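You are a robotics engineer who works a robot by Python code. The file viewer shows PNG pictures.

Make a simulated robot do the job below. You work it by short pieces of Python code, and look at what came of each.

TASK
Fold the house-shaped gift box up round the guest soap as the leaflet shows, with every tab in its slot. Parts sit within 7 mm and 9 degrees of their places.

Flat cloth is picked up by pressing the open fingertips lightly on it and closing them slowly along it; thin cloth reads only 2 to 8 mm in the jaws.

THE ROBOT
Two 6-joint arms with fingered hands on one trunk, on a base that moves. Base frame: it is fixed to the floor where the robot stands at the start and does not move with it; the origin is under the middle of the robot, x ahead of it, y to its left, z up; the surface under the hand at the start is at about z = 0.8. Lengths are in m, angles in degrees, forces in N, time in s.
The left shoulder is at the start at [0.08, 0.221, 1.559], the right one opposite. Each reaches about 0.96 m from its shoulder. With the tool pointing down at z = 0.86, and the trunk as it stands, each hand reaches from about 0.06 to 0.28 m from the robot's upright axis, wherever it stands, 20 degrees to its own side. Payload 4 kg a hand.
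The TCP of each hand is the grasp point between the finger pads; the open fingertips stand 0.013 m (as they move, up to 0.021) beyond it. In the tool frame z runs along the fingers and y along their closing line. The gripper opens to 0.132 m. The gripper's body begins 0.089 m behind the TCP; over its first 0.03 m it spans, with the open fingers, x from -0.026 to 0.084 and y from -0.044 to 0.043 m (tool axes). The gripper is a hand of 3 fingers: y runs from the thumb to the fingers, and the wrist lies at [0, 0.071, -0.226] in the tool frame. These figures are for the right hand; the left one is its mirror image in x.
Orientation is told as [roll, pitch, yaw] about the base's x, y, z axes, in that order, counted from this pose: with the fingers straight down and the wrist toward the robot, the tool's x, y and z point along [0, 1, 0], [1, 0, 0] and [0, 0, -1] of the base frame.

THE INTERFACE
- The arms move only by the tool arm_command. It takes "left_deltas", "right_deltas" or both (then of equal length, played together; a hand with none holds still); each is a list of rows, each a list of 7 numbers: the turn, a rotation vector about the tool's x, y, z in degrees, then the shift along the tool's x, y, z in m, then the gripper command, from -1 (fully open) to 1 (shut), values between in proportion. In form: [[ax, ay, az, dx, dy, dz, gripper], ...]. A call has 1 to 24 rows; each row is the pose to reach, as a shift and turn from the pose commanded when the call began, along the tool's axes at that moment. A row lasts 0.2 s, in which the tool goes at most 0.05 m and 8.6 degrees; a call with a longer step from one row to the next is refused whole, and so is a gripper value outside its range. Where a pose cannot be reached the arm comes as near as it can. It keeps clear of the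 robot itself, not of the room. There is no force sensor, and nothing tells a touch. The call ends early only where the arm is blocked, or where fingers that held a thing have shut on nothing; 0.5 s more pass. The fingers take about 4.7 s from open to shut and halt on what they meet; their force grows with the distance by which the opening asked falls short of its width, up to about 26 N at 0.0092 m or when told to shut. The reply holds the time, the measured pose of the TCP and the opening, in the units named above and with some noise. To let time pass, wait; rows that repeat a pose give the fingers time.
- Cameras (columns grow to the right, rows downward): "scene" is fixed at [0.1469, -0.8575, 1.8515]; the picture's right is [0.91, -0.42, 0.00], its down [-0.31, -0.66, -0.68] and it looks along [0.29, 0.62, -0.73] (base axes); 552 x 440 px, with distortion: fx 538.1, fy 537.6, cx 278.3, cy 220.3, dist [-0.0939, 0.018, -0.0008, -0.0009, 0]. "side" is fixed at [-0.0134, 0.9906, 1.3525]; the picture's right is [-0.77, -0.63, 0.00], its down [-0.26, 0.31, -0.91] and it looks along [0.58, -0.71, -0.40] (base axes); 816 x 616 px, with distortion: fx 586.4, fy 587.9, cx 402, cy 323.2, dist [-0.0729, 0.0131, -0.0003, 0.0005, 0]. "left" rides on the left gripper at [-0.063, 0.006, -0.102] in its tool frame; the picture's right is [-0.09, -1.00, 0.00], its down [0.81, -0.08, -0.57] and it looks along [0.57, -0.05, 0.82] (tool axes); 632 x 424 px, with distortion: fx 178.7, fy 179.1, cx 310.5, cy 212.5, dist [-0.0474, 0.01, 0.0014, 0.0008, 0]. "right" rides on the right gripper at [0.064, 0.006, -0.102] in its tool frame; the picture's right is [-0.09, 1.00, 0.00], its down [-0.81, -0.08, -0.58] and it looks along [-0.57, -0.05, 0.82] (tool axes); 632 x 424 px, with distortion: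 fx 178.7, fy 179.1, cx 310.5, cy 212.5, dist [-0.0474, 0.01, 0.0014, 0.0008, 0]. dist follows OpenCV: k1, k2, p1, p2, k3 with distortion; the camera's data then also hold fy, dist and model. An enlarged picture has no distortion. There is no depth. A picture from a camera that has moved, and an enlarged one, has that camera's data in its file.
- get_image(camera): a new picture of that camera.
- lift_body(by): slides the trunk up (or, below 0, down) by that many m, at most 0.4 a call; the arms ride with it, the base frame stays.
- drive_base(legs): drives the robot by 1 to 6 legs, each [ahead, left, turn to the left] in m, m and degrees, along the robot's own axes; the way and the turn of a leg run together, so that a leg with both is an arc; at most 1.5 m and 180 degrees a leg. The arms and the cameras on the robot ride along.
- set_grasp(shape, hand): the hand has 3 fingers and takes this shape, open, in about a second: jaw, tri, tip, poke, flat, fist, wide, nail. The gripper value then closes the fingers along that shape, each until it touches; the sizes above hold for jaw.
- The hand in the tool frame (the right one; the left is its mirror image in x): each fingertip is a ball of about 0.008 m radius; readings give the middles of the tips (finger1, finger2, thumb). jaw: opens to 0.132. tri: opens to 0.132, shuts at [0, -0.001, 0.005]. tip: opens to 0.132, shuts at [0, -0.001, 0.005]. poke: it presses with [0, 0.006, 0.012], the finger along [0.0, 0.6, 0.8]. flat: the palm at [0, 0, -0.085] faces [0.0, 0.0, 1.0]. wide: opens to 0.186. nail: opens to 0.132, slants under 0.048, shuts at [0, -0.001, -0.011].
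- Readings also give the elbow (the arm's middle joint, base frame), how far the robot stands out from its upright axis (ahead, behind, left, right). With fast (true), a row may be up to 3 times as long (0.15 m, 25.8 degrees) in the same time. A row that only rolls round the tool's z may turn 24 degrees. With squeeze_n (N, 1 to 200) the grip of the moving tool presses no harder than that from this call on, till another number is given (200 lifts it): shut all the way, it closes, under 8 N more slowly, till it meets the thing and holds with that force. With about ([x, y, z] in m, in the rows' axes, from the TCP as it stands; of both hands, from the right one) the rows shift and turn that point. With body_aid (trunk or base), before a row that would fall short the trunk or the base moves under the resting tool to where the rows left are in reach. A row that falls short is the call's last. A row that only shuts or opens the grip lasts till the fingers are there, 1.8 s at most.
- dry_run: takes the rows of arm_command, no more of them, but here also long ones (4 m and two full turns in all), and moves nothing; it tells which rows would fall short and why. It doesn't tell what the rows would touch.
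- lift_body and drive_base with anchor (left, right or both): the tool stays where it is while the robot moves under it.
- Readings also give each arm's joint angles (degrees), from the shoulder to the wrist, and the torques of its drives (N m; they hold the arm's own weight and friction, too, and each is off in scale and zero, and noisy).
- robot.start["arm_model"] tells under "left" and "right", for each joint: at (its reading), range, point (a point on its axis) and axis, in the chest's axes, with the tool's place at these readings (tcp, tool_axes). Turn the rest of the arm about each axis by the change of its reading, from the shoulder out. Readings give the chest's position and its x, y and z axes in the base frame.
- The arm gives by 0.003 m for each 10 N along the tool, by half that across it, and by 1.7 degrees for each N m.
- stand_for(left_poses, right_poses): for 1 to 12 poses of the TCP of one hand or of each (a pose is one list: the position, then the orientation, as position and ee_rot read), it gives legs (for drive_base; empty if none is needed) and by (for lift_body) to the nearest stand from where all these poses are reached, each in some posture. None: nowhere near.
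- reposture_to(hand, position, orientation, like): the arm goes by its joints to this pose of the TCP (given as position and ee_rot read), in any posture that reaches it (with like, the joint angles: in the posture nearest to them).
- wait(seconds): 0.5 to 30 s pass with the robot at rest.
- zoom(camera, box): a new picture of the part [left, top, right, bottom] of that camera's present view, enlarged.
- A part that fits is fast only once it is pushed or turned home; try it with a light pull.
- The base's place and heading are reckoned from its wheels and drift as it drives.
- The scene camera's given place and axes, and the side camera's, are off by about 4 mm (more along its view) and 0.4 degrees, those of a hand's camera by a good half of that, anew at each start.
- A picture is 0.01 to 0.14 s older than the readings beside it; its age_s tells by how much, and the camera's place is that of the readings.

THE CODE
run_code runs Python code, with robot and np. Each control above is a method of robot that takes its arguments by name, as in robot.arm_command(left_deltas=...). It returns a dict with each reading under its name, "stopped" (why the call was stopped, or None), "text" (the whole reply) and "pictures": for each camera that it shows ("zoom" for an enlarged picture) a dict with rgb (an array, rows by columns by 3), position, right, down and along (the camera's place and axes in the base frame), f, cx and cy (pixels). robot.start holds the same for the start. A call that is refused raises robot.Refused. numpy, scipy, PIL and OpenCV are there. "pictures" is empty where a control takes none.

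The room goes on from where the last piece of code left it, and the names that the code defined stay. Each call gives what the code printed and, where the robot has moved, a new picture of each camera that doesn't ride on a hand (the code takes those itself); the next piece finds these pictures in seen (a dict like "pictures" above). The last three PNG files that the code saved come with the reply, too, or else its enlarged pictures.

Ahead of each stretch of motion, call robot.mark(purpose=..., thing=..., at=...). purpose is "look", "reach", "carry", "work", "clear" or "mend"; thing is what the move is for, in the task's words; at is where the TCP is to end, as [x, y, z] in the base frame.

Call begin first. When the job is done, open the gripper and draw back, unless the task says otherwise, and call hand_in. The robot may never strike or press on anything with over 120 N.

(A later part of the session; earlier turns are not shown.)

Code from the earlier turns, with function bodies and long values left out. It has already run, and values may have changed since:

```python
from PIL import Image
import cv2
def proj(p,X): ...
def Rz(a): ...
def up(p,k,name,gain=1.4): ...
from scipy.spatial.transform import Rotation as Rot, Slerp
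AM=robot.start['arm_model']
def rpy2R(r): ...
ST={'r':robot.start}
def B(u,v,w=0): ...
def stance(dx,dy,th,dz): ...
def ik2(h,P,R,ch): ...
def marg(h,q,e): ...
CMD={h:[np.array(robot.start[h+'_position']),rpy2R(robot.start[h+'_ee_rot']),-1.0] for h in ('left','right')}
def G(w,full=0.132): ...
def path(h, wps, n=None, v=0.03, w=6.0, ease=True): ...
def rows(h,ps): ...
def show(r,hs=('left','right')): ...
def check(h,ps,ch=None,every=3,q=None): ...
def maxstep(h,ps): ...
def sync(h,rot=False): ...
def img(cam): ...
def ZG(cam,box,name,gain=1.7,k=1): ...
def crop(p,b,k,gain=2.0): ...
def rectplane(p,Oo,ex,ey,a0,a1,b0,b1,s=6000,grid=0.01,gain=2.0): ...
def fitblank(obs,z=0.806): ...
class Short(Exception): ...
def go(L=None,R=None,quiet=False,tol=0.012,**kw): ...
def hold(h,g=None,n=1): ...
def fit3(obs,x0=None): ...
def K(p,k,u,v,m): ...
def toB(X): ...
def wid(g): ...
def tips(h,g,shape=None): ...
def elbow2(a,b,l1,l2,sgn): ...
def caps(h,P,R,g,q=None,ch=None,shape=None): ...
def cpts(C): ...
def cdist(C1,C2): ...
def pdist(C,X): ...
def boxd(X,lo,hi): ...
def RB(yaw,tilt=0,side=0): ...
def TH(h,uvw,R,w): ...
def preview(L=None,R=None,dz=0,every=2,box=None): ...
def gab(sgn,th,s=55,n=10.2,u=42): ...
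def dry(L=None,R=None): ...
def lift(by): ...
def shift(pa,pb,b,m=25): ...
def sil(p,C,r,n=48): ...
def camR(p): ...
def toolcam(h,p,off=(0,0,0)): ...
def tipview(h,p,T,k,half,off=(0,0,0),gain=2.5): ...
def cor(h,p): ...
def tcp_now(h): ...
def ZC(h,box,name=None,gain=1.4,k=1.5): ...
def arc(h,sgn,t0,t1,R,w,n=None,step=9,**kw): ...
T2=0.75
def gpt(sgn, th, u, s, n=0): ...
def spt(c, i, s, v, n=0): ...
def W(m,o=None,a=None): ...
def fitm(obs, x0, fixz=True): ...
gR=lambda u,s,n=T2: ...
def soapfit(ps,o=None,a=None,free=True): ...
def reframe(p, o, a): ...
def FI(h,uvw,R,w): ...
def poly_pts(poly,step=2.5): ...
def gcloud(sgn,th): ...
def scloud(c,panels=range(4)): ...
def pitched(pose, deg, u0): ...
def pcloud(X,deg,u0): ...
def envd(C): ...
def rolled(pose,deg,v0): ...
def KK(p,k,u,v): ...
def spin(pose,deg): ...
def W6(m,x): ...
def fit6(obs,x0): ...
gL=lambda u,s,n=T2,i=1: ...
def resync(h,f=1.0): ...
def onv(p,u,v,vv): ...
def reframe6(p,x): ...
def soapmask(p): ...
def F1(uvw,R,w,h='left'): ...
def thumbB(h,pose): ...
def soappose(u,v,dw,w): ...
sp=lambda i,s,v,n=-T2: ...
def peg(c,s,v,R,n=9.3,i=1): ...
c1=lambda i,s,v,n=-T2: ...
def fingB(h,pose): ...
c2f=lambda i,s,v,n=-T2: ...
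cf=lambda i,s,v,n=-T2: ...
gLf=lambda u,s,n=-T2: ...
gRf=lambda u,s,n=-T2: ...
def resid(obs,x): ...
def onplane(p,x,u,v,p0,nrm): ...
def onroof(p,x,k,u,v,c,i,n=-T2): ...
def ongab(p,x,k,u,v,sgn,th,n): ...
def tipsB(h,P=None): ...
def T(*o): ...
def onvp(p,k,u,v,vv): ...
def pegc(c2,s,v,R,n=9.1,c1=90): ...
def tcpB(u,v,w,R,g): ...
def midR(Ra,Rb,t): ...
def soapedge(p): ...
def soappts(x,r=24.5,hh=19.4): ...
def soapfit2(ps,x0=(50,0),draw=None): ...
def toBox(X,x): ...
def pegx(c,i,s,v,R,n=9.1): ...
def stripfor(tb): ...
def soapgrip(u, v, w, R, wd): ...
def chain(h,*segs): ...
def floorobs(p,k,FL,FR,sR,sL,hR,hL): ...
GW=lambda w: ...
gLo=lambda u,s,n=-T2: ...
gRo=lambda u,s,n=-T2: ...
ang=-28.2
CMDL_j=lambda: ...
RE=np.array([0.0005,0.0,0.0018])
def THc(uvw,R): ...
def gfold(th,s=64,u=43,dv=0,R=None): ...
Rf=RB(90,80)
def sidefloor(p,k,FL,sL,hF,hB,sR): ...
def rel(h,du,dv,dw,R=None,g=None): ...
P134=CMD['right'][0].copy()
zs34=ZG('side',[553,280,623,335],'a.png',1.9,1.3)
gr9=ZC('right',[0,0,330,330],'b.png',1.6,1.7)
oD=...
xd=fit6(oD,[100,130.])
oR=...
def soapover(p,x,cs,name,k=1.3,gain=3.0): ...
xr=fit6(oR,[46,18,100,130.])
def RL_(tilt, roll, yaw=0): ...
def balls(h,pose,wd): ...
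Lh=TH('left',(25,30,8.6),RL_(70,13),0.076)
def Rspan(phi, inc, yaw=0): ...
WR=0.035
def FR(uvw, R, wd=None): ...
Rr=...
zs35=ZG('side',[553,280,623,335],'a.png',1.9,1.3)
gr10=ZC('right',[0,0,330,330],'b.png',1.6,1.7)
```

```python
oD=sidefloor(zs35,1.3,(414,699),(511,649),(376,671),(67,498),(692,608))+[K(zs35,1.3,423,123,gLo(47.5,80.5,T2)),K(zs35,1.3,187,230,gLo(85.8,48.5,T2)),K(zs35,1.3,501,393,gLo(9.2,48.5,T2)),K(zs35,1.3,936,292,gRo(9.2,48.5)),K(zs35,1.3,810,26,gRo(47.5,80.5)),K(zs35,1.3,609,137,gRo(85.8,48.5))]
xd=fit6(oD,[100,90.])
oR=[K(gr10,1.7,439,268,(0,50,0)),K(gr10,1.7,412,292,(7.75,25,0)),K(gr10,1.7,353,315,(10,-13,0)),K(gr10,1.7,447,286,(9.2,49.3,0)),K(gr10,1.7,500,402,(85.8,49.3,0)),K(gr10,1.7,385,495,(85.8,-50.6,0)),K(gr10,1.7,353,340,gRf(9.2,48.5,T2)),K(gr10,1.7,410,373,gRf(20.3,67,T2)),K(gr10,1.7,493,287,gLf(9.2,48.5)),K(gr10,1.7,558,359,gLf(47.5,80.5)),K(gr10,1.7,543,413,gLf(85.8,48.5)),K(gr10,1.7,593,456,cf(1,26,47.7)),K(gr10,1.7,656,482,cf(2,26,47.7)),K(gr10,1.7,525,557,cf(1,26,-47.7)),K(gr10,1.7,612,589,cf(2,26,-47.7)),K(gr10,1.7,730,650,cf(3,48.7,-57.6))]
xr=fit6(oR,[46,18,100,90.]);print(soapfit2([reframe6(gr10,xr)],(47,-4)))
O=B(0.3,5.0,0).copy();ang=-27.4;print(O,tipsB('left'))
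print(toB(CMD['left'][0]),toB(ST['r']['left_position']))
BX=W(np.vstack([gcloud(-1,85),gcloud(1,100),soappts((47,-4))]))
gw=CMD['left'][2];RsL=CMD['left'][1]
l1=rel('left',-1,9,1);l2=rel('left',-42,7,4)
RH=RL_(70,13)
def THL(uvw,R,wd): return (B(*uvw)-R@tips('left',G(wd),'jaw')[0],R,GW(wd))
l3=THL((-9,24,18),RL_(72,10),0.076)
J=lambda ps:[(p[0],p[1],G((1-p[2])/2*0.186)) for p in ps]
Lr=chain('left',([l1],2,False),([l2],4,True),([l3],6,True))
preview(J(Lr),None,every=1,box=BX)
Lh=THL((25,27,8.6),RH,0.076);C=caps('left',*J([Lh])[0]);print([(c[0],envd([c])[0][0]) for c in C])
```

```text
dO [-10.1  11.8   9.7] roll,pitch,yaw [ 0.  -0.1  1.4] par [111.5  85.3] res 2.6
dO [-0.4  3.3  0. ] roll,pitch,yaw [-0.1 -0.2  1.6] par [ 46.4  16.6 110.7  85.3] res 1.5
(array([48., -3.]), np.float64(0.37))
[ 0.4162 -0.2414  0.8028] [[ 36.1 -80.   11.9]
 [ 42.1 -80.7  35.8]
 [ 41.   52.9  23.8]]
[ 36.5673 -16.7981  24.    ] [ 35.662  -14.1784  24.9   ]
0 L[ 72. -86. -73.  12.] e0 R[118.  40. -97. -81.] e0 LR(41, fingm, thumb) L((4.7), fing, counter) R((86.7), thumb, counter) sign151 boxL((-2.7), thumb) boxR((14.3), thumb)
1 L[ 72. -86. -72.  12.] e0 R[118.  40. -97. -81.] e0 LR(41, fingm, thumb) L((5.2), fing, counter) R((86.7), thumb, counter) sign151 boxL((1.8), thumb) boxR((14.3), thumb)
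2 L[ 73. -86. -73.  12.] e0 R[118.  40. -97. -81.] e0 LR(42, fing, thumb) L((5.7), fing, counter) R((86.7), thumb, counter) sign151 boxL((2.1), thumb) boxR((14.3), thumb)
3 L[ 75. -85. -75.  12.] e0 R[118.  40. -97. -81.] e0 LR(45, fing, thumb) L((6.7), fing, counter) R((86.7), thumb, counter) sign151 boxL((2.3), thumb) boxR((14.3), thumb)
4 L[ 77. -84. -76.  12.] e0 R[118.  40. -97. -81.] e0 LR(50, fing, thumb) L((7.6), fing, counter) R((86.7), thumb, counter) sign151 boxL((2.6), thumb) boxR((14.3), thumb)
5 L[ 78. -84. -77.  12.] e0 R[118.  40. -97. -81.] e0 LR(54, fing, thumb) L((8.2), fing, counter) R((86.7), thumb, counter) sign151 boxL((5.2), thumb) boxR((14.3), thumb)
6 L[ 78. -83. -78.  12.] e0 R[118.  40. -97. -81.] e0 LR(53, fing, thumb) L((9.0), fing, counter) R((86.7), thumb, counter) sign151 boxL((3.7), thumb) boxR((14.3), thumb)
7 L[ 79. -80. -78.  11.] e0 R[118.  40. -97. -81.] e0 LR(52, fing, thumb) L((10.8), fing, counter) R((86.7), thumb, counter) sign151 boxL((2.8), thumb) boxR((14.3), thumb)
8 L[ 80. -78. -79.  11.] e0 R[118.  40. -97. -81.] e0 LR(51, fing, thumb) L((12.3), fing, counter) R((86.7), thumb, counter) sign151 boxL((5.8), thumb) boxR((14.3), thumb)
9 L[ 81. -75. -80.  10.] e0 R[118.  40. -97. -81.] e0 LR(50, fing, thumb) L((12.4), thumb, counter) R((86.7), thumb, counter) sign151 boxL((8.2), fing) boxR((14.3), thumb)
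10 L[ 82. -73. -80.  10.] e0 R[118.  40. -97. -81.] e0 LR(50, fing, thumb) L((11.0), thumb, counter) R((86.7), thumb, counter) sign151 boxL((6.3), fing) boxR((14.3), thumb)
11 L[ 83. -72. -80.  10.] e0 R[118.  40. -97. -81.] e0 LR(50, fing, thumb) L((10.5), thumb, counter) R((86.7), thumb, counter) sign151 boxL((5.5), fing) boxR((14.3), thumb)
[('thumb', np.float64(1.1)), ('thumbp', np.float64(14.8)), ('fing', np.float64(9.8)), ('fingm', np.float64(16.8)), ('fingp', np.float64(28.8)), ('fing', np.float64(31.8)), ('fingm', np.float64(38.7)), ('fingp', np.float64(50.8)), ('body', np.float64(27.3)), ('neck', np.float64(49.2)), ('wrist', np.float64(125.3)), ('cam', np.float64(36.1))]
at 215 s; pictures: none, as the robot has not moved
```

```python
l1=rel('left',-1,10,1);l2=rel('left',-50,10,5)
l3=THL((-18,23,19),RL_(72,10),0.076)
l4=THL((21,22.5,15),RH,0.076)
Lr=chain('left',([l1],2,False),([l2],4,True),([l3],7,True),([l4],5,True))
print([pdist(caps('left',*p_),BX)[0] for p_ in J(Lr)]);dry(L=Lr)
robot.mark(purpose='reach',thing='floor of the gift box',at=l4[0].tolist())
go(L=Lr)
print(tipsB('left'))
zs36=ZG('side',[553,280,623,335],'a.png',1.9,1.3)
gr11=ZC('right',[0,0,330,330],'b.png',1.6,1.7)
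gl16=cor('left',img('left'));up(gl16,1.7,'c.png')
```

```text
[np.float64(-2.2), np.float64(2.7), np.float64(3.4), np.float64(4.6), np.float64(7.1), np.float64(13.0), np.float64(12.1), np.float64(11.1), np.float64(12.3), np.float64(14.3), np.float64(13.6), np.float64(13.0), np.float64(12.8), np.float64(8.7), np.float64(3.2), np.float64(2.8), np.float64(2.6), np.float64(2.4)]
NOTE ["left joints allow a turn about the tool's z of: [120.0, -210.0]"]
left [0.4241, -0.2704, 0.8293] [69.8, -12.2, -112.7] w 0.0764 err mm [-0.1  0.8  0.3] deg 0.37 
   q [-66.7, -5.6, 0.0, 80.8, -69.0, -77.3, 7.5] tq [0.91, 4.56, -1.22, 5.12, -0.71, 0.0, 0.2] 
   tips [[-0.0126, 0.0457, 0.0052], [0.0122, 0.0457, 0.0055], [0.0001, -0.0471, 0.0044]]
t 219.2 stopped None chest [0.0021, -0.1635, 1.4223]
[[ 24.8 -69.4  22.8]
 [ 33.2 -63.8  45.5]
 [ 20.8  23.8  15.2]]
at 219 s; pictures: scene, side, a.png, b.png, c.png
```

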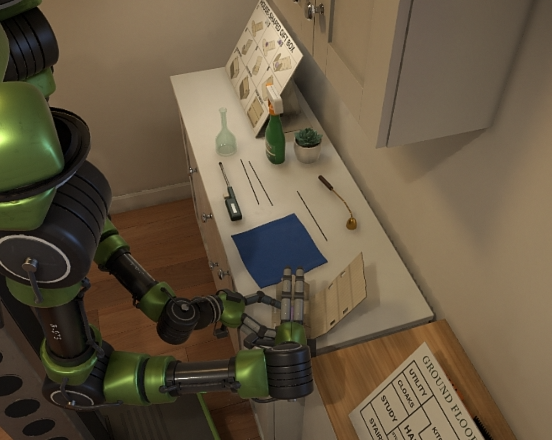

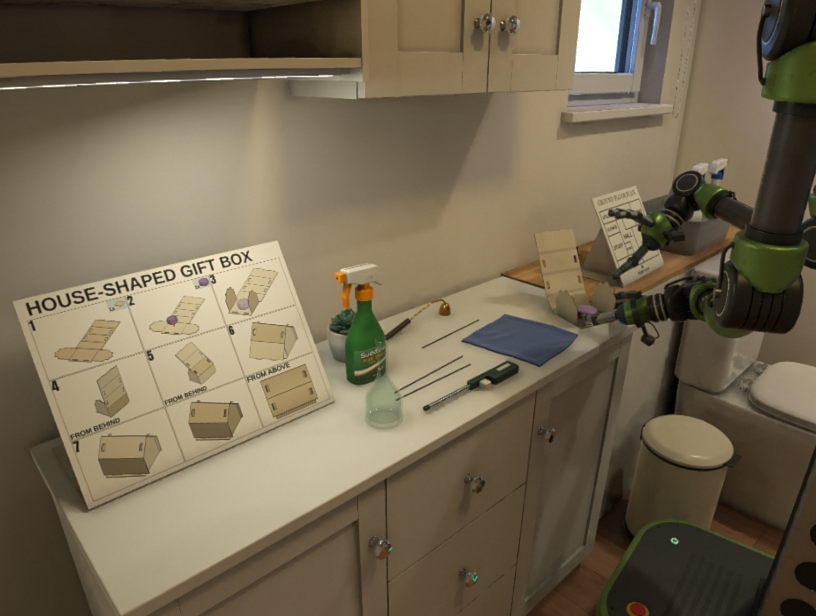

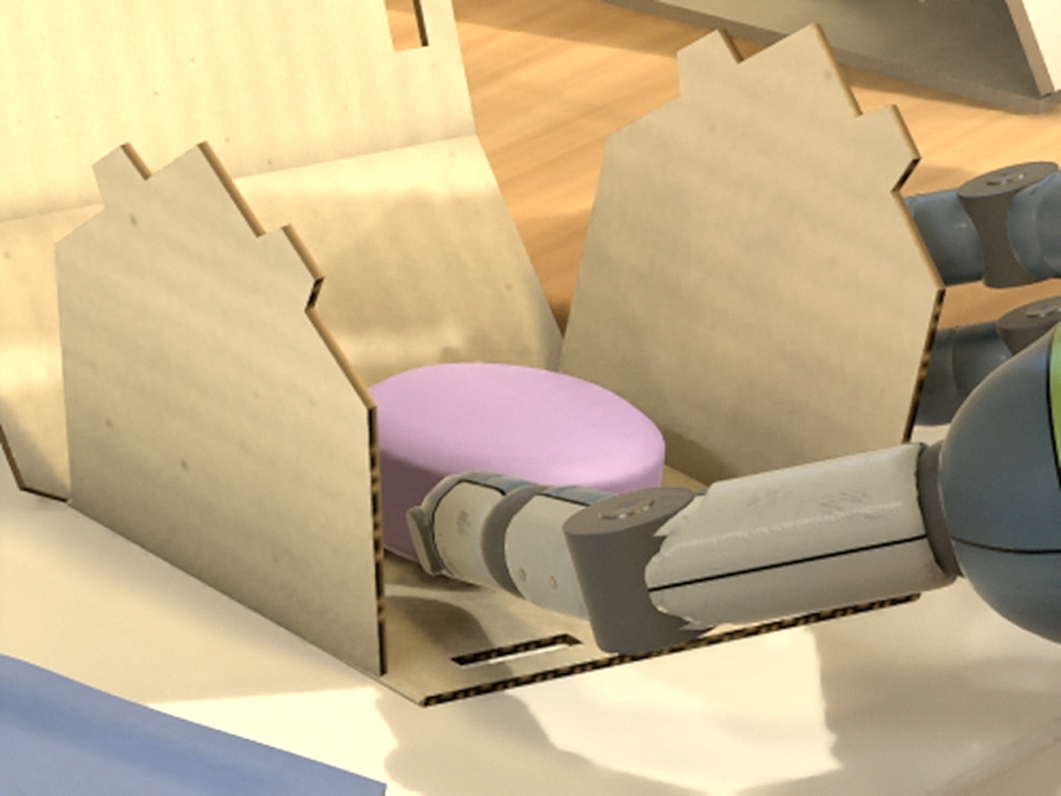

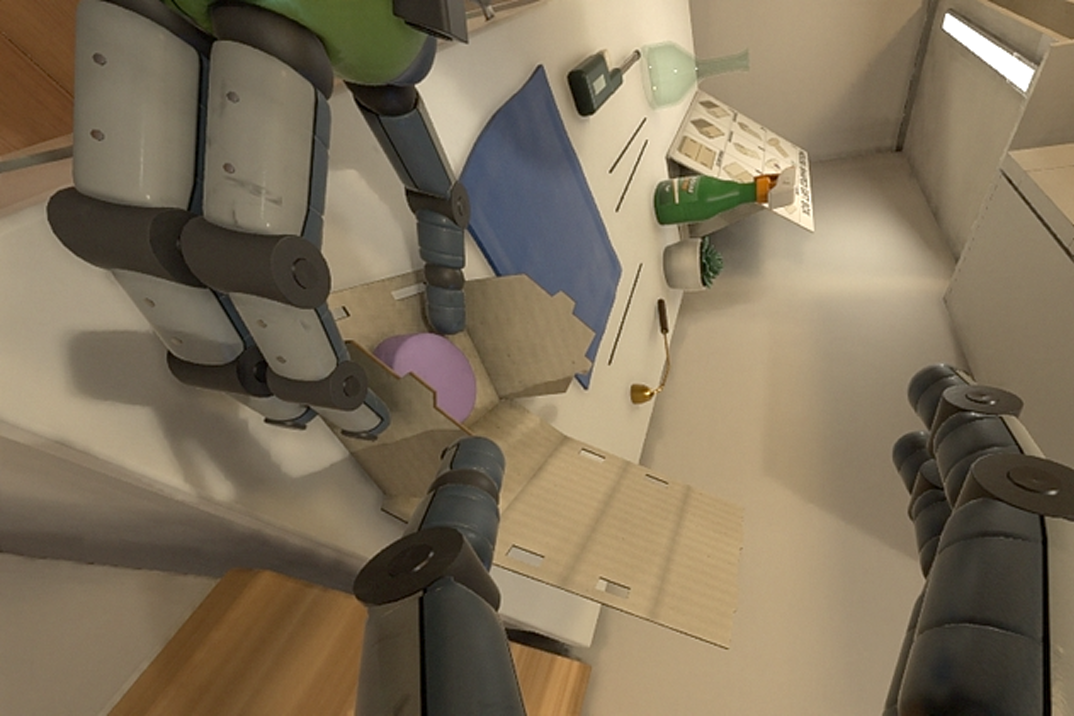

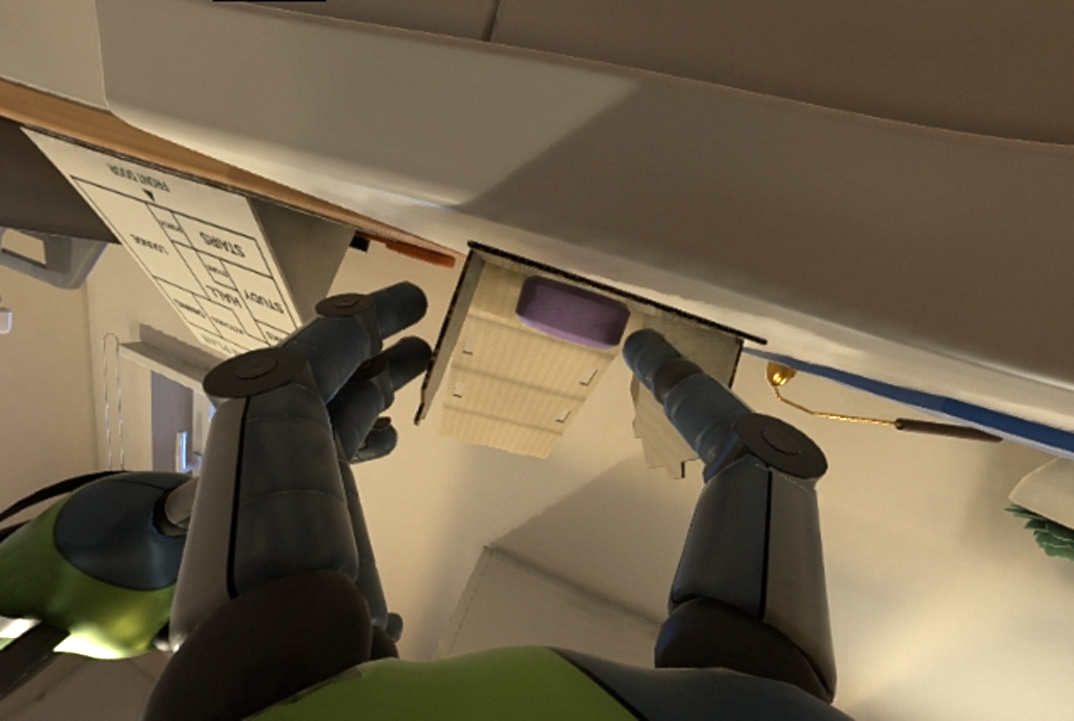

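```python
oD=sidefloor(zs36,1.3,(423,702),(517,650),(381,675),(70,500),(700,608))[:4]+[K(zs36,1.3,917,594,(0,-50,0)),K(zs36,1.3,199,145,gLo(47.5,80.5,T2)),K(zs36,1.3,55,243,gLo(85.8,48.5,T2)),K(zs36,1.3,368,408,gLo(9.2,48.5,T2)),K(zs36,1.3,938,290,gRo(9.2,48.5)),K(zs36,1.3,812,24,gRo(47.5,80.5)),K(zs36,1.3,608,137,gRo(85.8,48.5))]
xd=fit6(oD,[80,90.])
def Rq(phi,tilt,yaw=0):
    a=np.radians(phi);t=np.radians(tilt);e=np.array([np.cos(a),0,np.sin(a)]);vv=np.array([0,1.,0])
    y=np.sin(t)*e+np.cos(t)*vv;z=np.sin(t)*vv-np.cos(t)*e;return Rz(ang+yaw)@np.c_[np.cross(y,z),y,z]
def F1L(uvw,R,wd=0.076): return (B(*uvw)-R@(tips('left',G(wd),'jaw')[1]+[-0.0124,0,0]),R,GW(wd))
La=F1L((18,-21,8.6),RL_(70,-5));Lb=F1L((18,-23.5,8.6),RL_(70,-22.6))
for k in (La,Lb):
    C=caps('left',*J([k])[0]);print(balls('left',k,0.076));print([(c[0],float(envd([c])[0][0])) for c in C]);print(pdist(C,W(soappts((48,-3)))),pdist(C,W(gcloud(-1,92))),pdist(C,W(gcloud(1,75))),pdist(C,W(gcloud(1,92))))
WR=0.049
for c,phi,tl,yw in [((46,17,0),80,82,-10),((58,22,0),80,72,-4),((70,28,0),80,58,0),((78,32,0),78,55,0),((83,35,0),78,66,0),((90,40,2),84,66,0),((90,50,8),90,66,0),((90,50,25),90,63,0)]:
    cc=list(c)+[0];k=FR(spt(cc,2,13,-32,9.1),Rq(phi,tl,yw));S=W(scloud(cc));C=caps('right',*k)
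    print(c,balls('right',k,WR)[1:].tolist(),'thumb',pdist([x for x in C if x[0].startswith('thumb')],S)[0],'fing',pdist([x for x in C if x[0].startswith('fing')],S),'gable',pdist(C,W(gcloud(-1,92)))[0],'Lstrip',pdist(caps('left',*J([Lb])[0]),S))
    preview(J([Lb]),[k])
```

```text
dO [-10.3   6.    9.5] roll,pitch,yaw [ 0.1 -0.2  1.2] par [78.8 85. ] res 3.5
[[ 18.1 -21.    9. ]
 [ 26.3 -23.1  31.4]
 [ 24.   70.1  28.1]]
[('thumb', 20.6), ('thumbp', 37.7), ('fing', 2.0), ('fingm', 7.7), ('fingp', 17.7), ('fing', 24.4), ('fingm', 30.2), ('fingp', 40.1), ('body', 34.6), ('neck', 49.6), ('wrist', 115.7), ('cam', 21.9)]
(np.float64(4.0), 'fing') (np.float64(11.7), 'fingm') (np.float64(2.9), 'thumb') (np.float64(12.1), 'thumb')
[[ 18.1 -23.7   8.9]
 [ 25.7 -32.9  29.8]
 [ 33.1  57.1  53.1]]
[('thumb', 45.6), ('thumbp', 65.9), ('fing', 1.9), ('fingm', 6.6), ('fingp', 14.5), ('fing', 22.8), ('fingm', 27.4), ('fingp', 35.3), ('body', 48.0), ('neck', 59.9), ('wrist', 114.9), ('cam', 16.1)]
(np.float64(5.2), 'fing') (np.float64(3.2), 'fingm') (np.float64(-2.7), 'thumb') (np.float64(0.1), 'thumb')
(46, 17, 0) [[159.1, -32.0, 88.6], [157.9, -42.1, 22.8]] thumb 27.4 fing (np.float64(-8.8), 'fingm') gable 59.9 Lstrip (np.float64(60.0), 'fing')
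0 L[ 79. -95. -71.  -9.] e0 R[ 81.  43. -82. -79.] e0 LR(108, fing, cam) L((1.9), fing, counter) R((-0.6), thumbp, ledge) sign29
(58, 22, 0) [[133.6, -32.0, 103.6], [133.2, -53.2, 40.5]] thumb 10.4 fing (np.float64(-3.2), 'fingm') gable 38.6 Lstrip (np.float64(60.0), 'fing')
0 L[ 79. -95. -71.  -9.] e0 R[ 90.  33. -93. -76.] e0 LR(92, fing, thumb) L((1.9), fing, counter) R((26.8), thumbp, ledge) sign47
(70, 28, 0) [[104.0, -32.0, 111.4], [106.3, -67.6, 55.1]] thumb 1.6 fing (np.float64(0.8), 'fing') gable 20.1 Lstrip (np.float64(59.5), 'fing')
0 L[ 79. -95. -71.  -9.] e0 R[  99.   20. -105.  -73.] e0 LR(74, fing, thumb) L((1.9), fing, counter) R((47.6), thumb, counter) sign75
(78, 32, 0) [[83.8, -32.0, 111.9], [84.5, -70.4, 57.5]] thumb 6.6 fing (np.float64(0.8), 'fing') gable 14.2 Lstrip (np.float64(49.6), 'thumb')
0 L[ 79. -95. -71.  -9.] e0 R[ 102.   18. -108.  -71.] e0 LR(58, fing, thumb) L((1.9), fing, counter) R((50.0), thumb, counter) sign93
(83, 35, 0) [[70.7, -32.0, 110.1], [70.1, -59.6, 49.5]] thumb 11.0 fing (np.float64(0.8), 'fing') gable 2.3 Lstrip (np.float64(41.8), 'thumb')
0 L[ 79. -95. -71.  -9.] e0 R[ 101.   28. -101.  -74.] e0 LR(38, fing, thumb) L((1.9), fing, counter) R((42.0), thumb, counter) sign98
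(90, 40, 2) [[51.8, -32.0, 104.4], [57.6, -59.6, 44.0]] thumb 16.9 fing (np.float64(0.8), 'fing') gable 2.2 Lstrip (np.float64(29.7), 'thumb')
0 L[ 79. -95. -71.  -9.] e0 R[105.  27. -95. -76.] e0 LR(26, fing, thumb) L((1.9), fing, counter) R((36.5), thumb, counter) sign113
(90, 50, 8) [[41.2, -32.0, 96.9], [53.2, -59.6, 37.5]] thumb 21.7 fing (np.float64(0.8), 'fing') gable 1.9 Lstrip (np.float64(22.5), 'thumb')
0 L[ 79. -95. -71.  -9.] e0 R[107.  25. -88. -79.] e0 LR(22, fing, thumb) L((1.9), fing, counter) R((30.0), thumb, counter) sign120
(90, 50, 25) [[37.2, -32.0, 94.4], [49.2, -62.6, 36.5]] thumb 25.3 fing (np.float64(0.8), 'fing') gable 4.9 Lstrip (np.float64(6.9), 'body')
0 L[ 79. -95. -71.  -9.] e0 R[109.  22. -89. -77.] e0 LR(21, fing, thumb) L((1.9), fing, counter) R((29.0), thumb, counter) sign126
at 219 s; pictures: none, as the robot has not moved
```

```python
BX=W(np.vstack([gcloud(-1,85),gcloud(1,78.5),soappts((48,-3)),scloud([46.4,17,0,0])]))
m1=rel('left',-37,-1,3)
m2=F1L((-13,-21,16),RL_(70,-5))
m3=F1L((16,-21,14),RL_(70,-5))
m4=F1L((18,-21,3.4),RL_(70,-5))
m5=F1L((18,-23.2,3.4),RL_(70,-20))
Lr=chain('left',([m1,m2,m3,m4],15,True),([m5],4,True))
def FRc(uvw,R,wd=None): p=FR(uvw,R,wd);return (p[0]-RE,p[1],p[2])
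RE=np.array([0.0003,-0.0008,0.0005])
print(balls('right',CMD['right'],0.132))
r1=FRc((120,-78,150),Rq(80,72,-3),0.085)
r2=FRc((172,-74,102),Rq(70,68,-8),0.052)
r3=FRc(spt([46.4,17,0,0],2,17,-32,19),Rq(68,68,-8))
Rr=path('right',[r1,r2,r3],n=19)
preview(J(Lr),Rr,every=1,box=BX);print(maxstep('left',Lr),maxstep('right',Rr));dry(Lr,Rr)
```

```text
[[ 57.6 -48.3 240.3]
 [ 33.6 -47.9 240.3]
 [ 45.2 -74.9  94.2]]
0 L[ 82. -69. -77.   7.] e0 R[117.  40. -98. -81.] e0 LR(34, fing, thumb) L((7.7), thumb, counter) R((85.8), thumb, counter) sign149 boxL((2.8), fing) boxR((14.5), thumb)
1 L[ 83. -68. -79.   7.] e0 R[116.  40. -98. -81.] e0 LR(37, fing, thumb) L((8.3), thumb, counter) R((83.2), thumb, counter) sign144 boxL((4.2), fing) boxR((15.7), thumb)
2 L[ 84. -68. -80.   8.] e0 R[115.  39. -99. -82.] e0 LR(47, fing, thumb) L((9.3), thumb, counter) R((79.0), thumb, counter) sign136 boxL((5.7), fing) boxR((19.5), thumb)
3 L[ 86. -68. -81.   8.] e0 R[ 112.   38. -100.  -82.] e0 LR(60, fing, thumb) L((10.4), thumb, counter) R((73.4), thumb, counter) sign124 boxL((9.2), fing) boxR((25.6), thumb)
4 L[ 86. -69. -81.   7.] e0 R[ 110.   38. -100.  -82.] e0 LR(72, fing, thumb) L((12.9), thumb, counter) R((68.1), thumb, counter) sign112 boxL((8.9), fing) boxR((30.3), thumb)
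5 L[ 86. -71. -81.   5.] e0 R[ 107.   37. -101.  -82.] e0 LR(86, fing, thumb) L((15.8), thumb, counter) R((62.4), thumb, ledge) sign101 boxL((10.0), fing) boxR((35.8), thumb)
6 L[ 87. -73. -80.   4.] e0 R[ 105.   36. -101.  -82.] e0 LR(99, fing, thumb) L((15.4), fing, counter) R((57.5), thumb, ledge) sign90 boxL((13.0), fing) boxR((41.2), thumb)
7 L[ 87. -76. -79.   2.] e0 R[ 102.   35. -102.  -81.] e0 LR(112, fing, thumb) L((14.0), fing, counter) R((52.9), thumb, ledge) sign79 boxL((17.2), fing) boxR((46.4), thumb)
8 L[ 87. -78. -77.   1.] e0 R[ 100.   34. -102.  -81.] e0 LR(122, fing, thumb) L((12.4), fing, counter) R((48.8), thumb, ledge) sign69 boxL((15.7), thumb) boxR((38.6), fing)
9 L[ 87. -80. -76.  -1.] e0 R[  98.   33. -102.  -80.] e0 LR(130, fing, thumb) L((10.6), fing, counter) R((45.1), thumb, ledge) sign59 boxL((13.4), thumb) boxR((28.0), fing)
10 L[ 86. -82. -74.  -2.] e0 R[  95.   33. -103.  -79.] e0 LR(132, fing, thumb) L((9.3), fing, counter) R((42.1), thumb, ledge) sign50 boxL((9.2), thumb) boxR((19.4), fing)
11 L[ 84. -82. -72.  -2.] e0 R[  93.   32. -103.  -78.] e0 LR(124, fing, thumb) L((8.6), fing, counter) R((39.9), thumb, ledge) sign41 boxL((4.1), thumb) boxR((14.9), fing)
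12 L[ 82. -83. -72.  -2.] e0 R[  90.   32. -103.  -77.] e0 LR(122, fing, thumb) L((6.9), fing, counter) R((38.0), thumb, ledge) sign33 boxL((3.8), fing) boxR((15.7), fing)
13 L[ 80. -83. -71.  -1.] e0 R[  87.   32. -103.  -75.] e0 LR(126, fing, thumb) L((-0.3), fing, counter) R((35.8), thumb, ledge) sign24 boxL((3.0), fing) boxR((12.2), fing)
14 L[ 80. -83. -71.  -0.] e0 R[  84.   31. -103.  -74.] e0 LR(131, fing, thumb) L((-3.2), fing, counter) R((32.3), thumbp, ledge) sign15 boxL((1.4), fing) boxR((10.8), fing)
15 L[ 79. -85. -71.  -1.] e0 R[  81.   31. -103.  -73.] e0 LR(133, fing, thumb) L((-3.3), fing, counter) R((27.4), thumbp, ledge) sign8 boxL((2.2), fing) boxR((13.2), fing)
16 L[ 79. -88. -72.  -3.] e0 R[  80.   32. -101.  -71.] e0 LR(122, fing, thumb) L((-3.4), fing, counter) R((22.0), thumbp, ledge) sign10 boxL((-0.9), thumb) boxR((8.8), fing)
17 L[ 78. -92. -72.  -6.] e0 R[  79.   33. -100.  -69.] e0 LR(114, fing, thumb) L((-3.4), fing, counter) R((18.6), thumbp, ledge) sign12 boxL((-5.5), thumb) boxR((3.8), fingm)
18 L[ 78. -94. -71.  -7.] e0 R[ 79.  33. -99. -69.] e0 LR(112, fing, thumb) L((-3.2), fing, counter) R((17.4), thumbp, ledge) sign10 boxL((-7.8), thumb) boxR((2.9), fingm)
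(np.float64(0.01713154848430719), np.float64(4.687500000000003)) (np.float64(0.020646247150061404), np.float64(2.011902969016159))
at 219 s; pictures: scene, side
```

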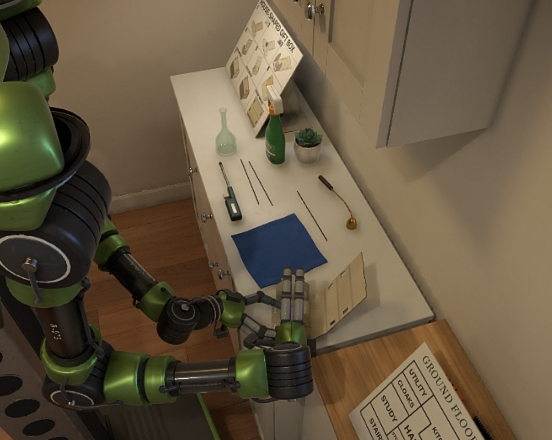

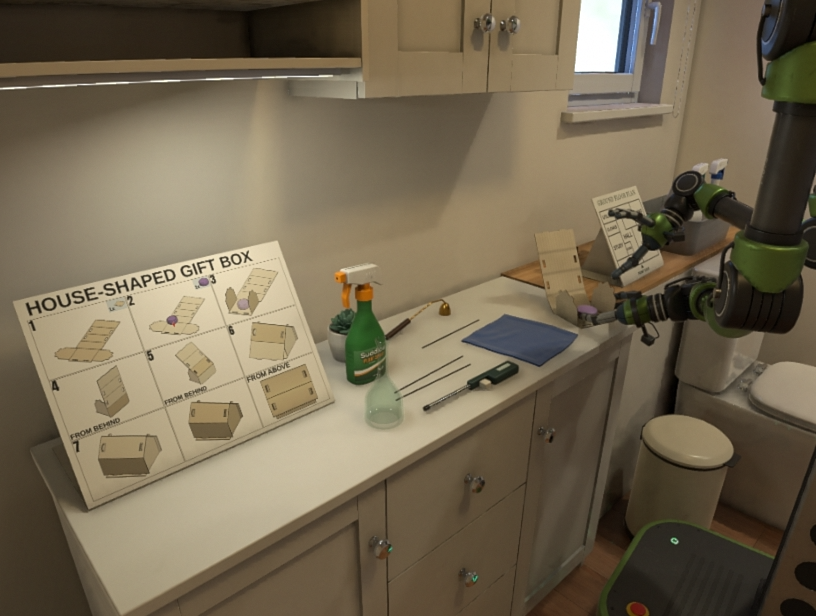

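```python
m3=F1L((15,-21,14),RL_(70,-5));m4=F1L((17,-21,3.4),RL_(70,-5));m5=F1L((17,-23.2,3.4),RL_(70,-20))
Lr=chain('left',([m1,m2,m3,m4],15,True),([m5],4,True))
r1=FRc((122,-76,150),Rq(82,74,-8),0.085)
r2=FRc((176,-68,104),Rq(76,70,-17),0.052)
r3=FRc(spt([46.4,17,0,0],2,22,-32,29),Rq(74,69,-16))
Rr=path('right',[r1,r2,r3],n=19)
preview(J(Lr)[8:],Rr[8:],every=1,box=BX);print(balls('right',r3,WR))
```

```text
0 L[ 87. -78. -77.   1.] e0 R[102.  36. -97. -79.] e0 LR(121, fing, thumb) L((12.5), fing, counter) R((47.8), thumb, ledge) sign75 boxL((15.8), thumb) boxR((38.5), fing)
1 L[ 87. -80. -76.  -1.] e0 R[100.  35. -97. -78.] e0 LR(128, fing, thumb) L((10.7), fing, counter) R((44.3), thumb, ledge) sign66 boxL((13.6), thumb) boxR((27.9), fing)
2 L[ 86. -82. -74.  -2.] e0 R[ 98.  34. -96. -76.] e0 LR(131, fing, thumb) L((9.3), fing, counter) R((41.5), thumb, ledge) sign59 boxL((9.7), thumb) boxR((19.4), fing)
3 L[ 84. -82. -73.  -2.] e0 R[ 97.  34. -96. -75.] e0 LR(123, fing, thumb) L((8.6), fing, counter) R((39.8), thumb, ledge) sign53 boxL((4.2), thumb) boxR((14.6), fing)
4 L[ 82. -83. -72.  -2.] e0 R[ 96.  34. -96. -73.] e0 LR(121, fing, thumb) L((6.8), fing, counter) R((38.5), thumb, ledge) sign46 boxL((3.9), thumb) boxR((14.5), fing)
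5 L[ 81. -83. -71.  -1.] e0 R[ 94.  33. -95. -71.] e0 LR(126, fing, thumb) L((-0.3), fing, counter) R((35.7), thumbp, ledge) sign40 boxL((3.8), fing) boxR((8.5), fing)
6 L[ 80. -83. -71.  -0.] e0 R[ 92.  33. -94. -69.] e0 LR(132, fing, thumb) L((-3.2), fing, counter) R((31.9), thumbp, ledge) sign33 boxL((1.9), fing) boxR((6.3), fing)
7 L[ 79. -85. -71.  -1.] e0 R[ 90.  33. -93. -67.] e0 LR(137, fing, thumb) L((-3.3), fing, counter) R((27.1), thumbp, ledge) sign25 boxL((2.7), fing) boxR((12.5), fing)
8 L[ 79. -88. -72.  -3.] e0 R[ 87.  33. -92. -65.] e0 LR(132, fing, thumb) L((-3.4), fing, counter) R((21.0), thumbp, ledge) sign26 boxL((-1.0), thumb) boxR((10.4), fingm)
9 L[ 78. -92. -72.  -6.] e0 R[ 86.  33. -91. -64.] e0 LR(127, fing, thumb) L((-3.4), fing, counter) R((16.7), thumbp, ledge) sign29 boxL((-5.7), thumb) boxR((7.1), fingm)
10 L[ 78. -93. -72.  -7.] e0 R[ 85.  33. -91. -64.] e0 LR(126, fing, thumb) L((-3.2), fing, counter) R((15.2), thumbp, ledge) sign29 boxL((-7.9), thumb) boxR((6.4), fingm)
[[201.8 -37.8  81.1]
 [179.6 -31.4  87.7]
 [167.9 -53.4  26. ]]
at 219 s; pictures: none, as the robot has not moved
```

```python
r2=FRc((176,-71,104),Rq(76,70,-17),0.049)
Rr=path('right',[r1,r2,r3],n=19);dry(Lr,Rr)
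robot.mark(purpose='reach',thing='floor and left gable of the gift box',at=m5[0].tolist())
go(Lr,Rr)
print(tipsB('left'),tipsB('right'))
zs37=ZG('side',[553,280,623,335],'a.png',1.9,1.3)
zsc12=ZG('scene',[248,275,340,351],'b.png',1.7,1.7)
gl17=ZC('left',[190,110,460,340],'c.png',1.7,1.7)
```

```text
NOTE ["left joints allow a turn about the tool's z of: [80.0, -250.0]", "right joints allow a turn about the tool's z of: [250.0, -90.0]"]
left [0.4423, -0.2357, 0.8341] [69.2, 18.4, -124.0] w 0.0755 err mm [-0.4  1.7  0.5] deg 0.62 
   q [-62.0, -8.9, 0.0, 78.4, -93.4, -72.0, -6.7] tq [0.29, 2.19, -1.13, 4.51, -0.36, -0.13, 0.0] 
   tips [[-0.0122, 0.045, 0.0052], [0.0122, 0.0457, 0.0055], [0.0001, -0.0471, 0.0044]]
right [0.5515, -0.3665, 0.8587] [38.8, -63.8, 10.7] w 0.0485 err mm [-1.1 -0.2 -1.1] deg 0.12 
   q [21.4, 3.2, 0.0, 85.1, 32.7, -90.9, -64.0] tq [-0.06, 8.5, -1.61, 8.19, 0.49, -0.01, -0.03] 
   tips [[0.0116, 0.0322, 0.0048], [-0.0114, 0.0333, 0.0051], [-0.0005, -0.0326, 0.0039]]
t 223.7 stopped None chest [0.0025, -0.1634, 1.4223]
[[ 16.7 -21.2   4.5]
 [ 24.7 -30.   25.8]
 [ 29.9  61.5  44.8]] [[179.  -32.5  86.3]
 [200.7 -38.   80.9]
 [167.5 -54.2  25.2]]
at 224 s; pictures: scene, side, a.png, b.png, c.png
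```

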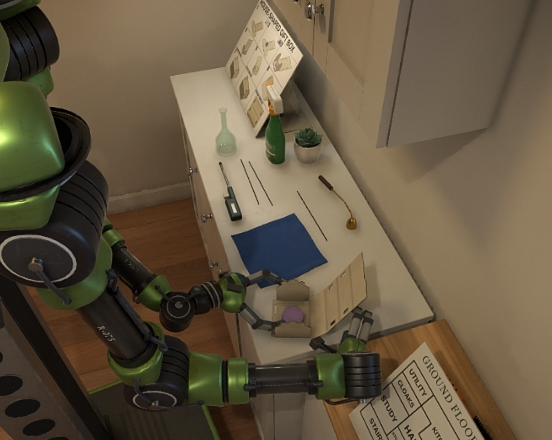

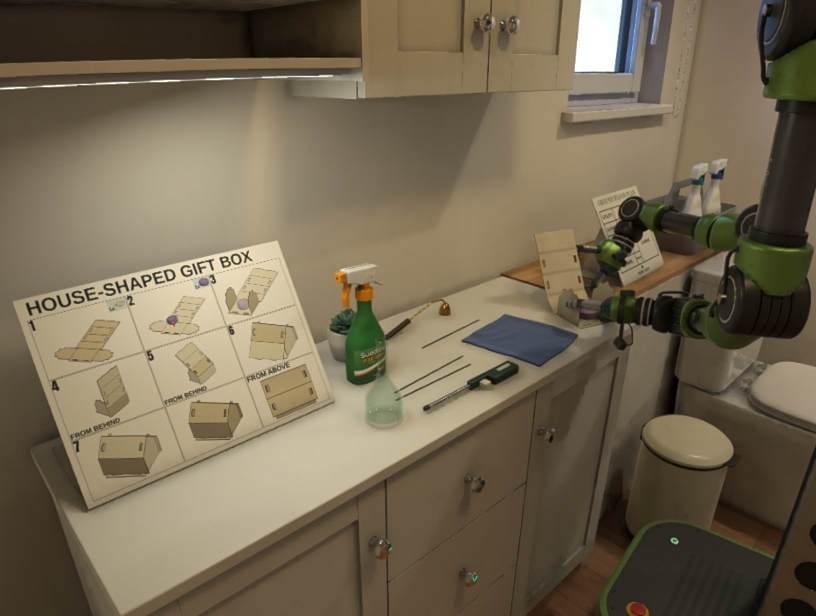

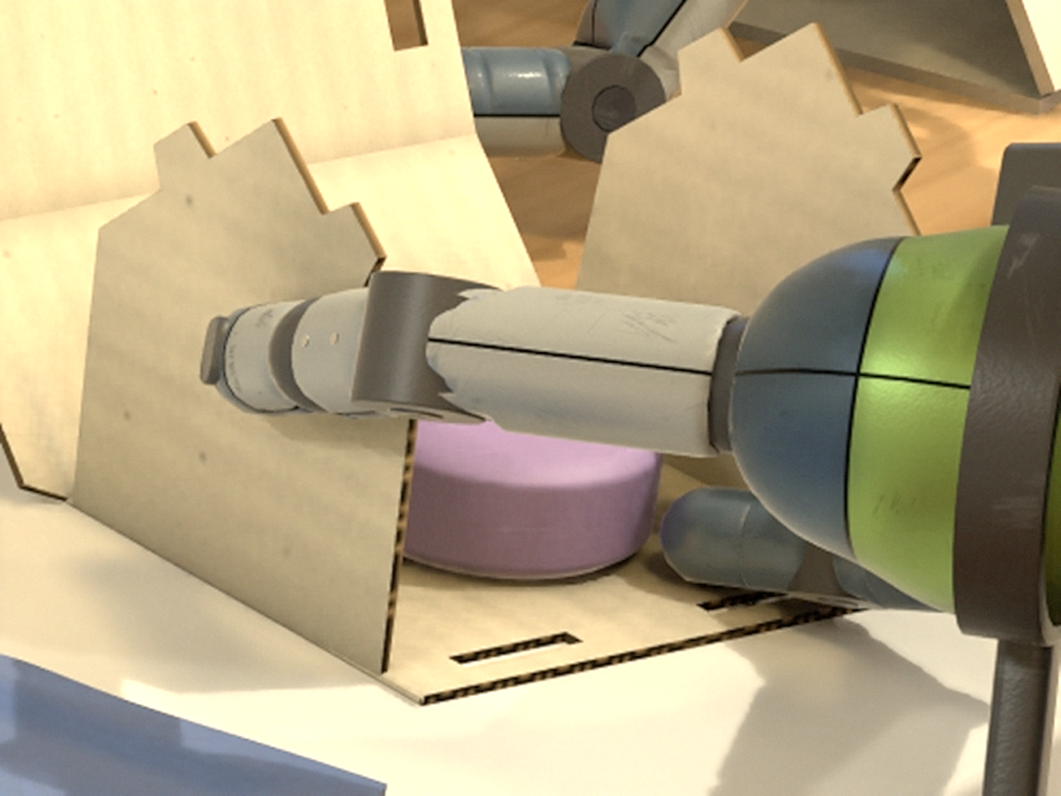

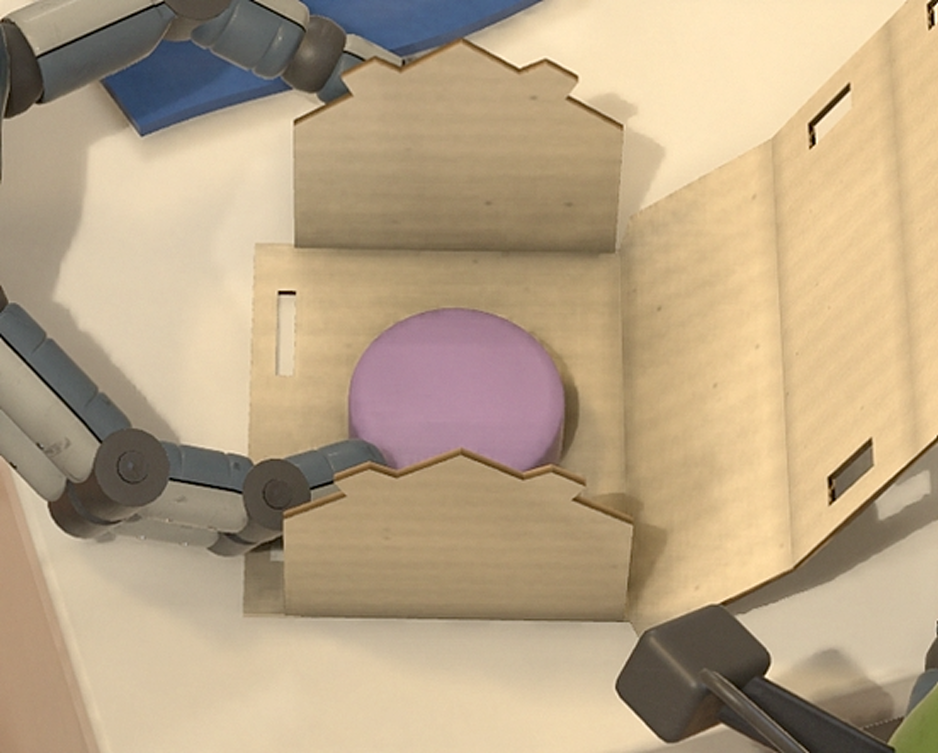

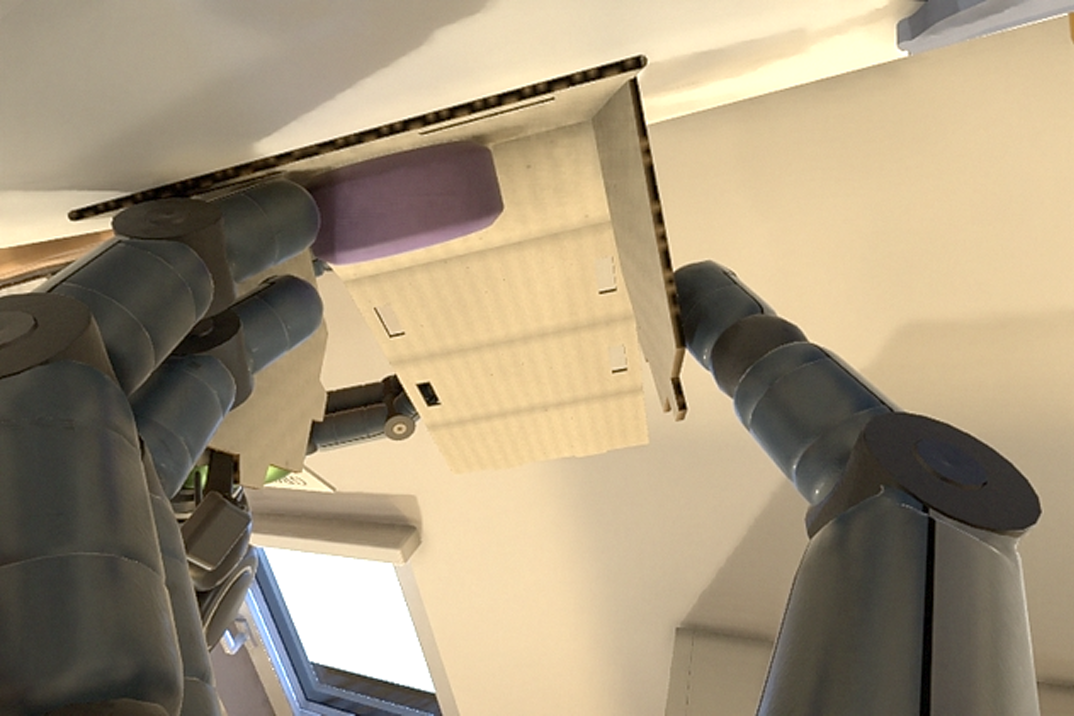

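```python
oD=sidefloor(zs37,1.3,(422,700),(515,648),(381,672),(69,499),(697,606))+[K(zs37,1.3,272,120,gLo(47.5,80.5,T2)),K(zs37,1.3,98,229,gLo(85.8,48.5,T2)),K(zs37,1.3,188,123,gLo(67.3,73,T2)),K(zs37,1.3,812,24,gRo(47.5,80.5)),K(zs37,1.3,609,135,gRo(85.8,48.5))]
xd=fit6(oD,[80,90.])
oS=[K(zsc12,1.7,255,243,(0,50,0)),K(zsc12,1.7,243,614,(0,-50,0)),K(zsc12,1.7,286,333,(7.75,25,0)),K(zsc12,1.7,295,247,(9.2,49.3,0)),K(zsc12,1.7,615,252,(85.8,49.3,0)),K(zsc12,1.7,626,621,(85.8,-50.7,0)),K(zsc12,1.7,285,617,(9.2,-50.7,0)),K(zsc12,1.7,793,567,cf(1,0,-57.6)),K(zsc12,1.7,771,139,cf(1,0,57.6)),K(zsc12,1.7,850,472,cf(1,26,-47.7)),K(zsc12,1.7,830,116,cf(1,26,47.7)),
 K(zsc12,1.7,293,124,gLf(9.2,48.5)),K(zsc12,1.7,623,129,gLf(85.8,48.5)),K(zsc12,1.7,461,43,gLf(47.5,80.5)),K(zsc12,1.7,283,519,gRf(9.2,48.5,T2)),K(zsc12,1.7,633,524,gRf(85.8,48.5,T2)),K(zsc12,1.7,461,455,gRf(47.5,80.5,T2))]
x3=fit6(oS,[46.,17,90,85]);print(soapfit2([reframe6(zsc12,x3)],(47,-3)))
oL=[K(gl17,1.7,648,67,(0,50,0)),K(gl17,1.7,71,222,(0,-50,0)),K(gl17,1.7,629,80,(9.2,49.3,0)),K(gl17,1.7,592,119,(85.8,49.3,0)),K(gl17,1.7,677,347,gLf(9.2,48.5)),K(gl17,1.7,677,420,gLf(27.7,73)),K(gl17,1.7,389,322,cf(1,26,-47.7)),K(gl17,1.7,605,274,cf(1,26,47.7)),K(gl17,1.7,428,394,cf(2,26,-47.7)),K(gl17,1.7,618,358,cf(2,26,47.7)),K(gl17,1.7,650,442,cf(3,48.7,57.6)),K(gl17,1.7,455,473,cf(3,48.7,-57.6))]
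xl=fit6(oL,[46.,17,90,85]);resid(oL,xl)
def tipsCam(h,p,x):
    # fingertips in the box's frame as seen from that hand's own (corrected) camera
    Rt_=rpy2R(ST['r'][h+'_ee_rot']);Pn=np.mean([tcp_now(h) for _ in range(3)],0)
    return toBox(np.array([toB(Pn+Rt_@np.array(t)) for t in ST['r'][h+'_fingertips']]),x).round(1)
print(tipsCam('left',gl17,xl))
```

```text
dO [-11.2   6.8  10.2] roll,pitch,yaw [-0.  -0.1  1. ] par [89.  85.2] res 2.9
dO [0.8 0.1 3.9] roll,pitch,yaw [ 0.1 -0.1  1.4] par [45.6 18.1 88.6 85.1] res 1.0
(array([47.5, -3.6]), np.float64(0.57))
dO [-1.1 -0.1 -1. ] roll,pitch,yaw [-0.3 -0.1  1. ] par [45.4 17.3 89.3 85. ] res 1.6
[-1.6  0. ] [0.5 0.6] [ 1.2 -1. ] [ 0.2 -0.3] [0.6 0.5] [-0.4  0.2] [ 0.1 -0.4] [0.4 0.5] [ 0.1 -0.1] [ 0.  -0.1] [-0.8 -0.1] [-0.7  0.4] 
[[ 18.2 -22.2   6.2]
 [ 26.1 -31.3  27.4]
 [ 32.9  60.   46.9]]
at 224 s; pictures: none, as the robot has not moved
```

```python
m6=F1L((17,-23.6,0.6),RL_(70,-23.0))
O=B(-0.5,0,0).copy();ang=-26.3
def FP(c,s,v,R,n=9.1,i=2): return FRc(spt(list(c)+[0]*(4-len(c)),i,s,v,n),R)
kq=[FP((47,17),17,-32,Rq(75,69,-12),19),FP((58,22),14,-32,Rq(80,63,-4),11),FP((70,28),13,-32,Rq(85,55,0)),FP((79,32),13,-32,Rq(78,55,0))]
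Rr=path('right',kq,n=14)
def cfor(pose):
    C=[x for x in caps('right',pose[0]+RE,pose[1],pose[2]) if x[0].startswith('fing')]
    for c1 in np.arange(92,46,-1.):
        c=[c1,np.interp(c1,[46,90],[17,38]),0,0]
        if pdist(C,W(scloud(c)))[0]<1: break
    return c
for p_ in Rr:
    c=cfor(p_);C=caps('right',p_[0]+RE,p_[1],p_[2]);S=W(scloud(c));print(np.round(c[:2]),balls('right',p_,WR)[1:].tolist(),pdist([x for x in C if x[0].startswith('fing')],S)[1],pdist([x for x in C if not x[0].startswith('fing')],S),pdist(C,W(gcloud(-1,85))))
preview(J([m6]*14),Rr,every=3)
```

```text
[47. 17.] [[178.3, -34.4, 87.7], [166.4, -56.3, 26.0]] fingm (np.float64(34.9), 'thumb') (np.float64(70.1), 'thumb')
[47. 17.] [[174.5, -33.0, 87.9], [163.6, -55.3, 26.1]] fingm (np.float64(32.4), 'thumb') (np.float64(67.7), 'thumb')
[47. 17.] [[168.0, -31.5, 88.5], [158.8, -54.4, 26.7]] fingm (np.float64(28.1), 'thumb') (np.float64(63.5), 'thumb')
[49. 18.] [[160.3, -30.6, 90.5], [153.2, -55.6, 29.2]] fingm (np.float64(24.7), 'thumb') (np.float64(58.6), 'thumb')
[52. 20.] [[152.0, -30.6, 94.9], [147.1, -57.6, 34.2]] fingm (np.float64(20.6), 'thumb') (np.float64(53.1), 'thumb')
[55. 21.] [[143.3, -31.0, 100.0], [140.7, -60.0, 40.1]] fingm (np.float64(16.2), 'thumb') (np.float64(47.0), 'thumb')
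[58. 23.] [[134.5, -31.4, 103.9], [134.2, -62.2, 44.9]] fingm (np.float64(12.2), 'thumb') (np.float64(40.8), 'thumb')
[61. 24.] [[125.8, -31.3, 107.1], [127.8, -64.6, 49.4]] fingm (np.float64(9.2), 'thumb') (np.float64(35.0), 'thumb')
[64. 26.] [[116.8, -31.4, 109.9], [121.0, -66.9, 53.7]] fingm (np.float64(7.2), 'thumb') (np.float64(29.8), 'thumb')
[68. 28.] [[107.1, -31.4, 111.1], [113.6, -69.1, 56.6]] fing (np.float64(6.5), 'thumb') (np.float64(24.7), 'thumb')
[72. 29.] [[97.8, -31.7, 111.2], [103.2, -70.1, 57.1]] fing (np.float64(4.6), 'thumb') (np.float64(17.3), 'thumb')
[75. 31.] [[88.9, -31.6, 111.4], [91.8, -70.0, 57.1]] fing (np.float64(4.7), 'thumb') (np.float64(11.2), 'thumb')
[77. 32.] [[83.2, -31.5, 111.4], [84.4, -69.9, 57.0]] fing (np.float64(7.0), 'thumb') (np.float64(8.4), 'thumb')
[78. 32.] [[81.2, -31.4, 111.3], [81.9, -69.8, 56.9]] fing (np.float64(7.8), 'thumb') (np.float64(7.6), 'thumb')
0 L[ 77. -96. -72.  -8.] e0 R[ 85.  33. -91. -64.] e0 LR(125, fing, thumb) L((-6.1), fing, counter) R((15.2), thumbp, ledge) sign29
3 L[ 77. -96. -72.  -8.] e0 R[ 86.  30. -94. -69.] e0 LR(113, fing, thumb) L((-6.1), fing, counter) R((19.8), thumbp, ledge) sign34
6 L[ 77. -96. -72.  -8.] e0 R[ 93.  25. -99. -73.] e0 LR(98, fing, thumb) L((-6.1), fing, counter) R((37.4), thumb, counter) sign51
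9 L[ 77. -96. -72.  -8.] e0 R[ 101.   17. -102.  -74.] e0 LR(85, fing, thumb) L((-6.1), fing, counter) R((49.1), thumb, counter) sign76
12 L[ 77. -96. -72.  -8.] e0 R[ 102.   18. -108.  -72.] e0 LR(61, fing, thumb) L((-6.1), fing, counter) R((49.5), thumb, counter) sign92
13 L[ 77. -96. -72.  -8.] e0 R[ 102.   18. -108.  -72.] e0 LR(59, fing, thumb) L((-6.1), fing, counter) R((49.4), thumb, counter) sign93
at 224 s; pictures: none, as the robot has not moved
```

```python
Lr=path('left',[m6],n=3);Lr=Lr+[Lr[-1]]*11
dry(Lr,Rr)
robot.mark(purpose='work',thing='back wall of the gift box',at=Rr[-1][0].tolist())
go(Lr,Rr)
print(tipsB('left'),tipsB('right'))
zs38=ZG('side',[535,225,640,335],'a.png',1.9,1.3)
gl18=ZC('left',[190,110,460,340],'b.png',1.7,1.7)
prr=cor('right',img('right'));up(prr,1.7,'c.png')
```

```text
NOTE ["left joints allow a turn about the tool's z of: [70.0, -250.0]", "right joints allow a turn about the tool's z of: [10.0, -90.0]"]
left [0.4424, -0.2372, 0.8388] [69.3, 20.7, -125.1] w 0.0763 err mm [-0.   2.1  6.1] deg 1.2 
   q [-61.9, -8.8, 0.0, 77.8, -95.7, -71.7, -7.3] tq [-0.45, 0.62, -1.48, 2.29, 0.17, 0.92, -0.64] 
   tips [[-0.0116, 0.0463, 0.0052], [0.0122, 0.0457, 0.0055], [0.0001, -0.0471, 0.0044]]
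right [0.4714, -0.3275, 0.8893] [20.4, -53.2, 46.9] w 0.0488 err mm [0.8 1.2 0.9] deg 0.22 
   q [14.4, -1.4, 0.0, 102.3, 18.1, -108.5, -71.6] tq [-0.27, 7.33, -1.28, 8.41, 0.43, -0.36, 0.02] 
   tips [[0.0116, 0.0322, 0.0048], [-0.0114, 0.0333, 0.0051], [-0.0005, -0.0326, 0.0039]]
t 227.2 stopped None chest [0.0014, -0.1633, 1.4217]
[[ 17.  -23.1   7.8]
 [ 24.5 -31.6  28.7]
 [ 33.1  58.8  51.3]] [[ 81.8 -30.3 112. ]
 [104.5 -29.5 107.9]
 [ 82.6 -68.2  58.1]]
at 227 s; pictures: scene, side, a.png, b.png, c.png
```

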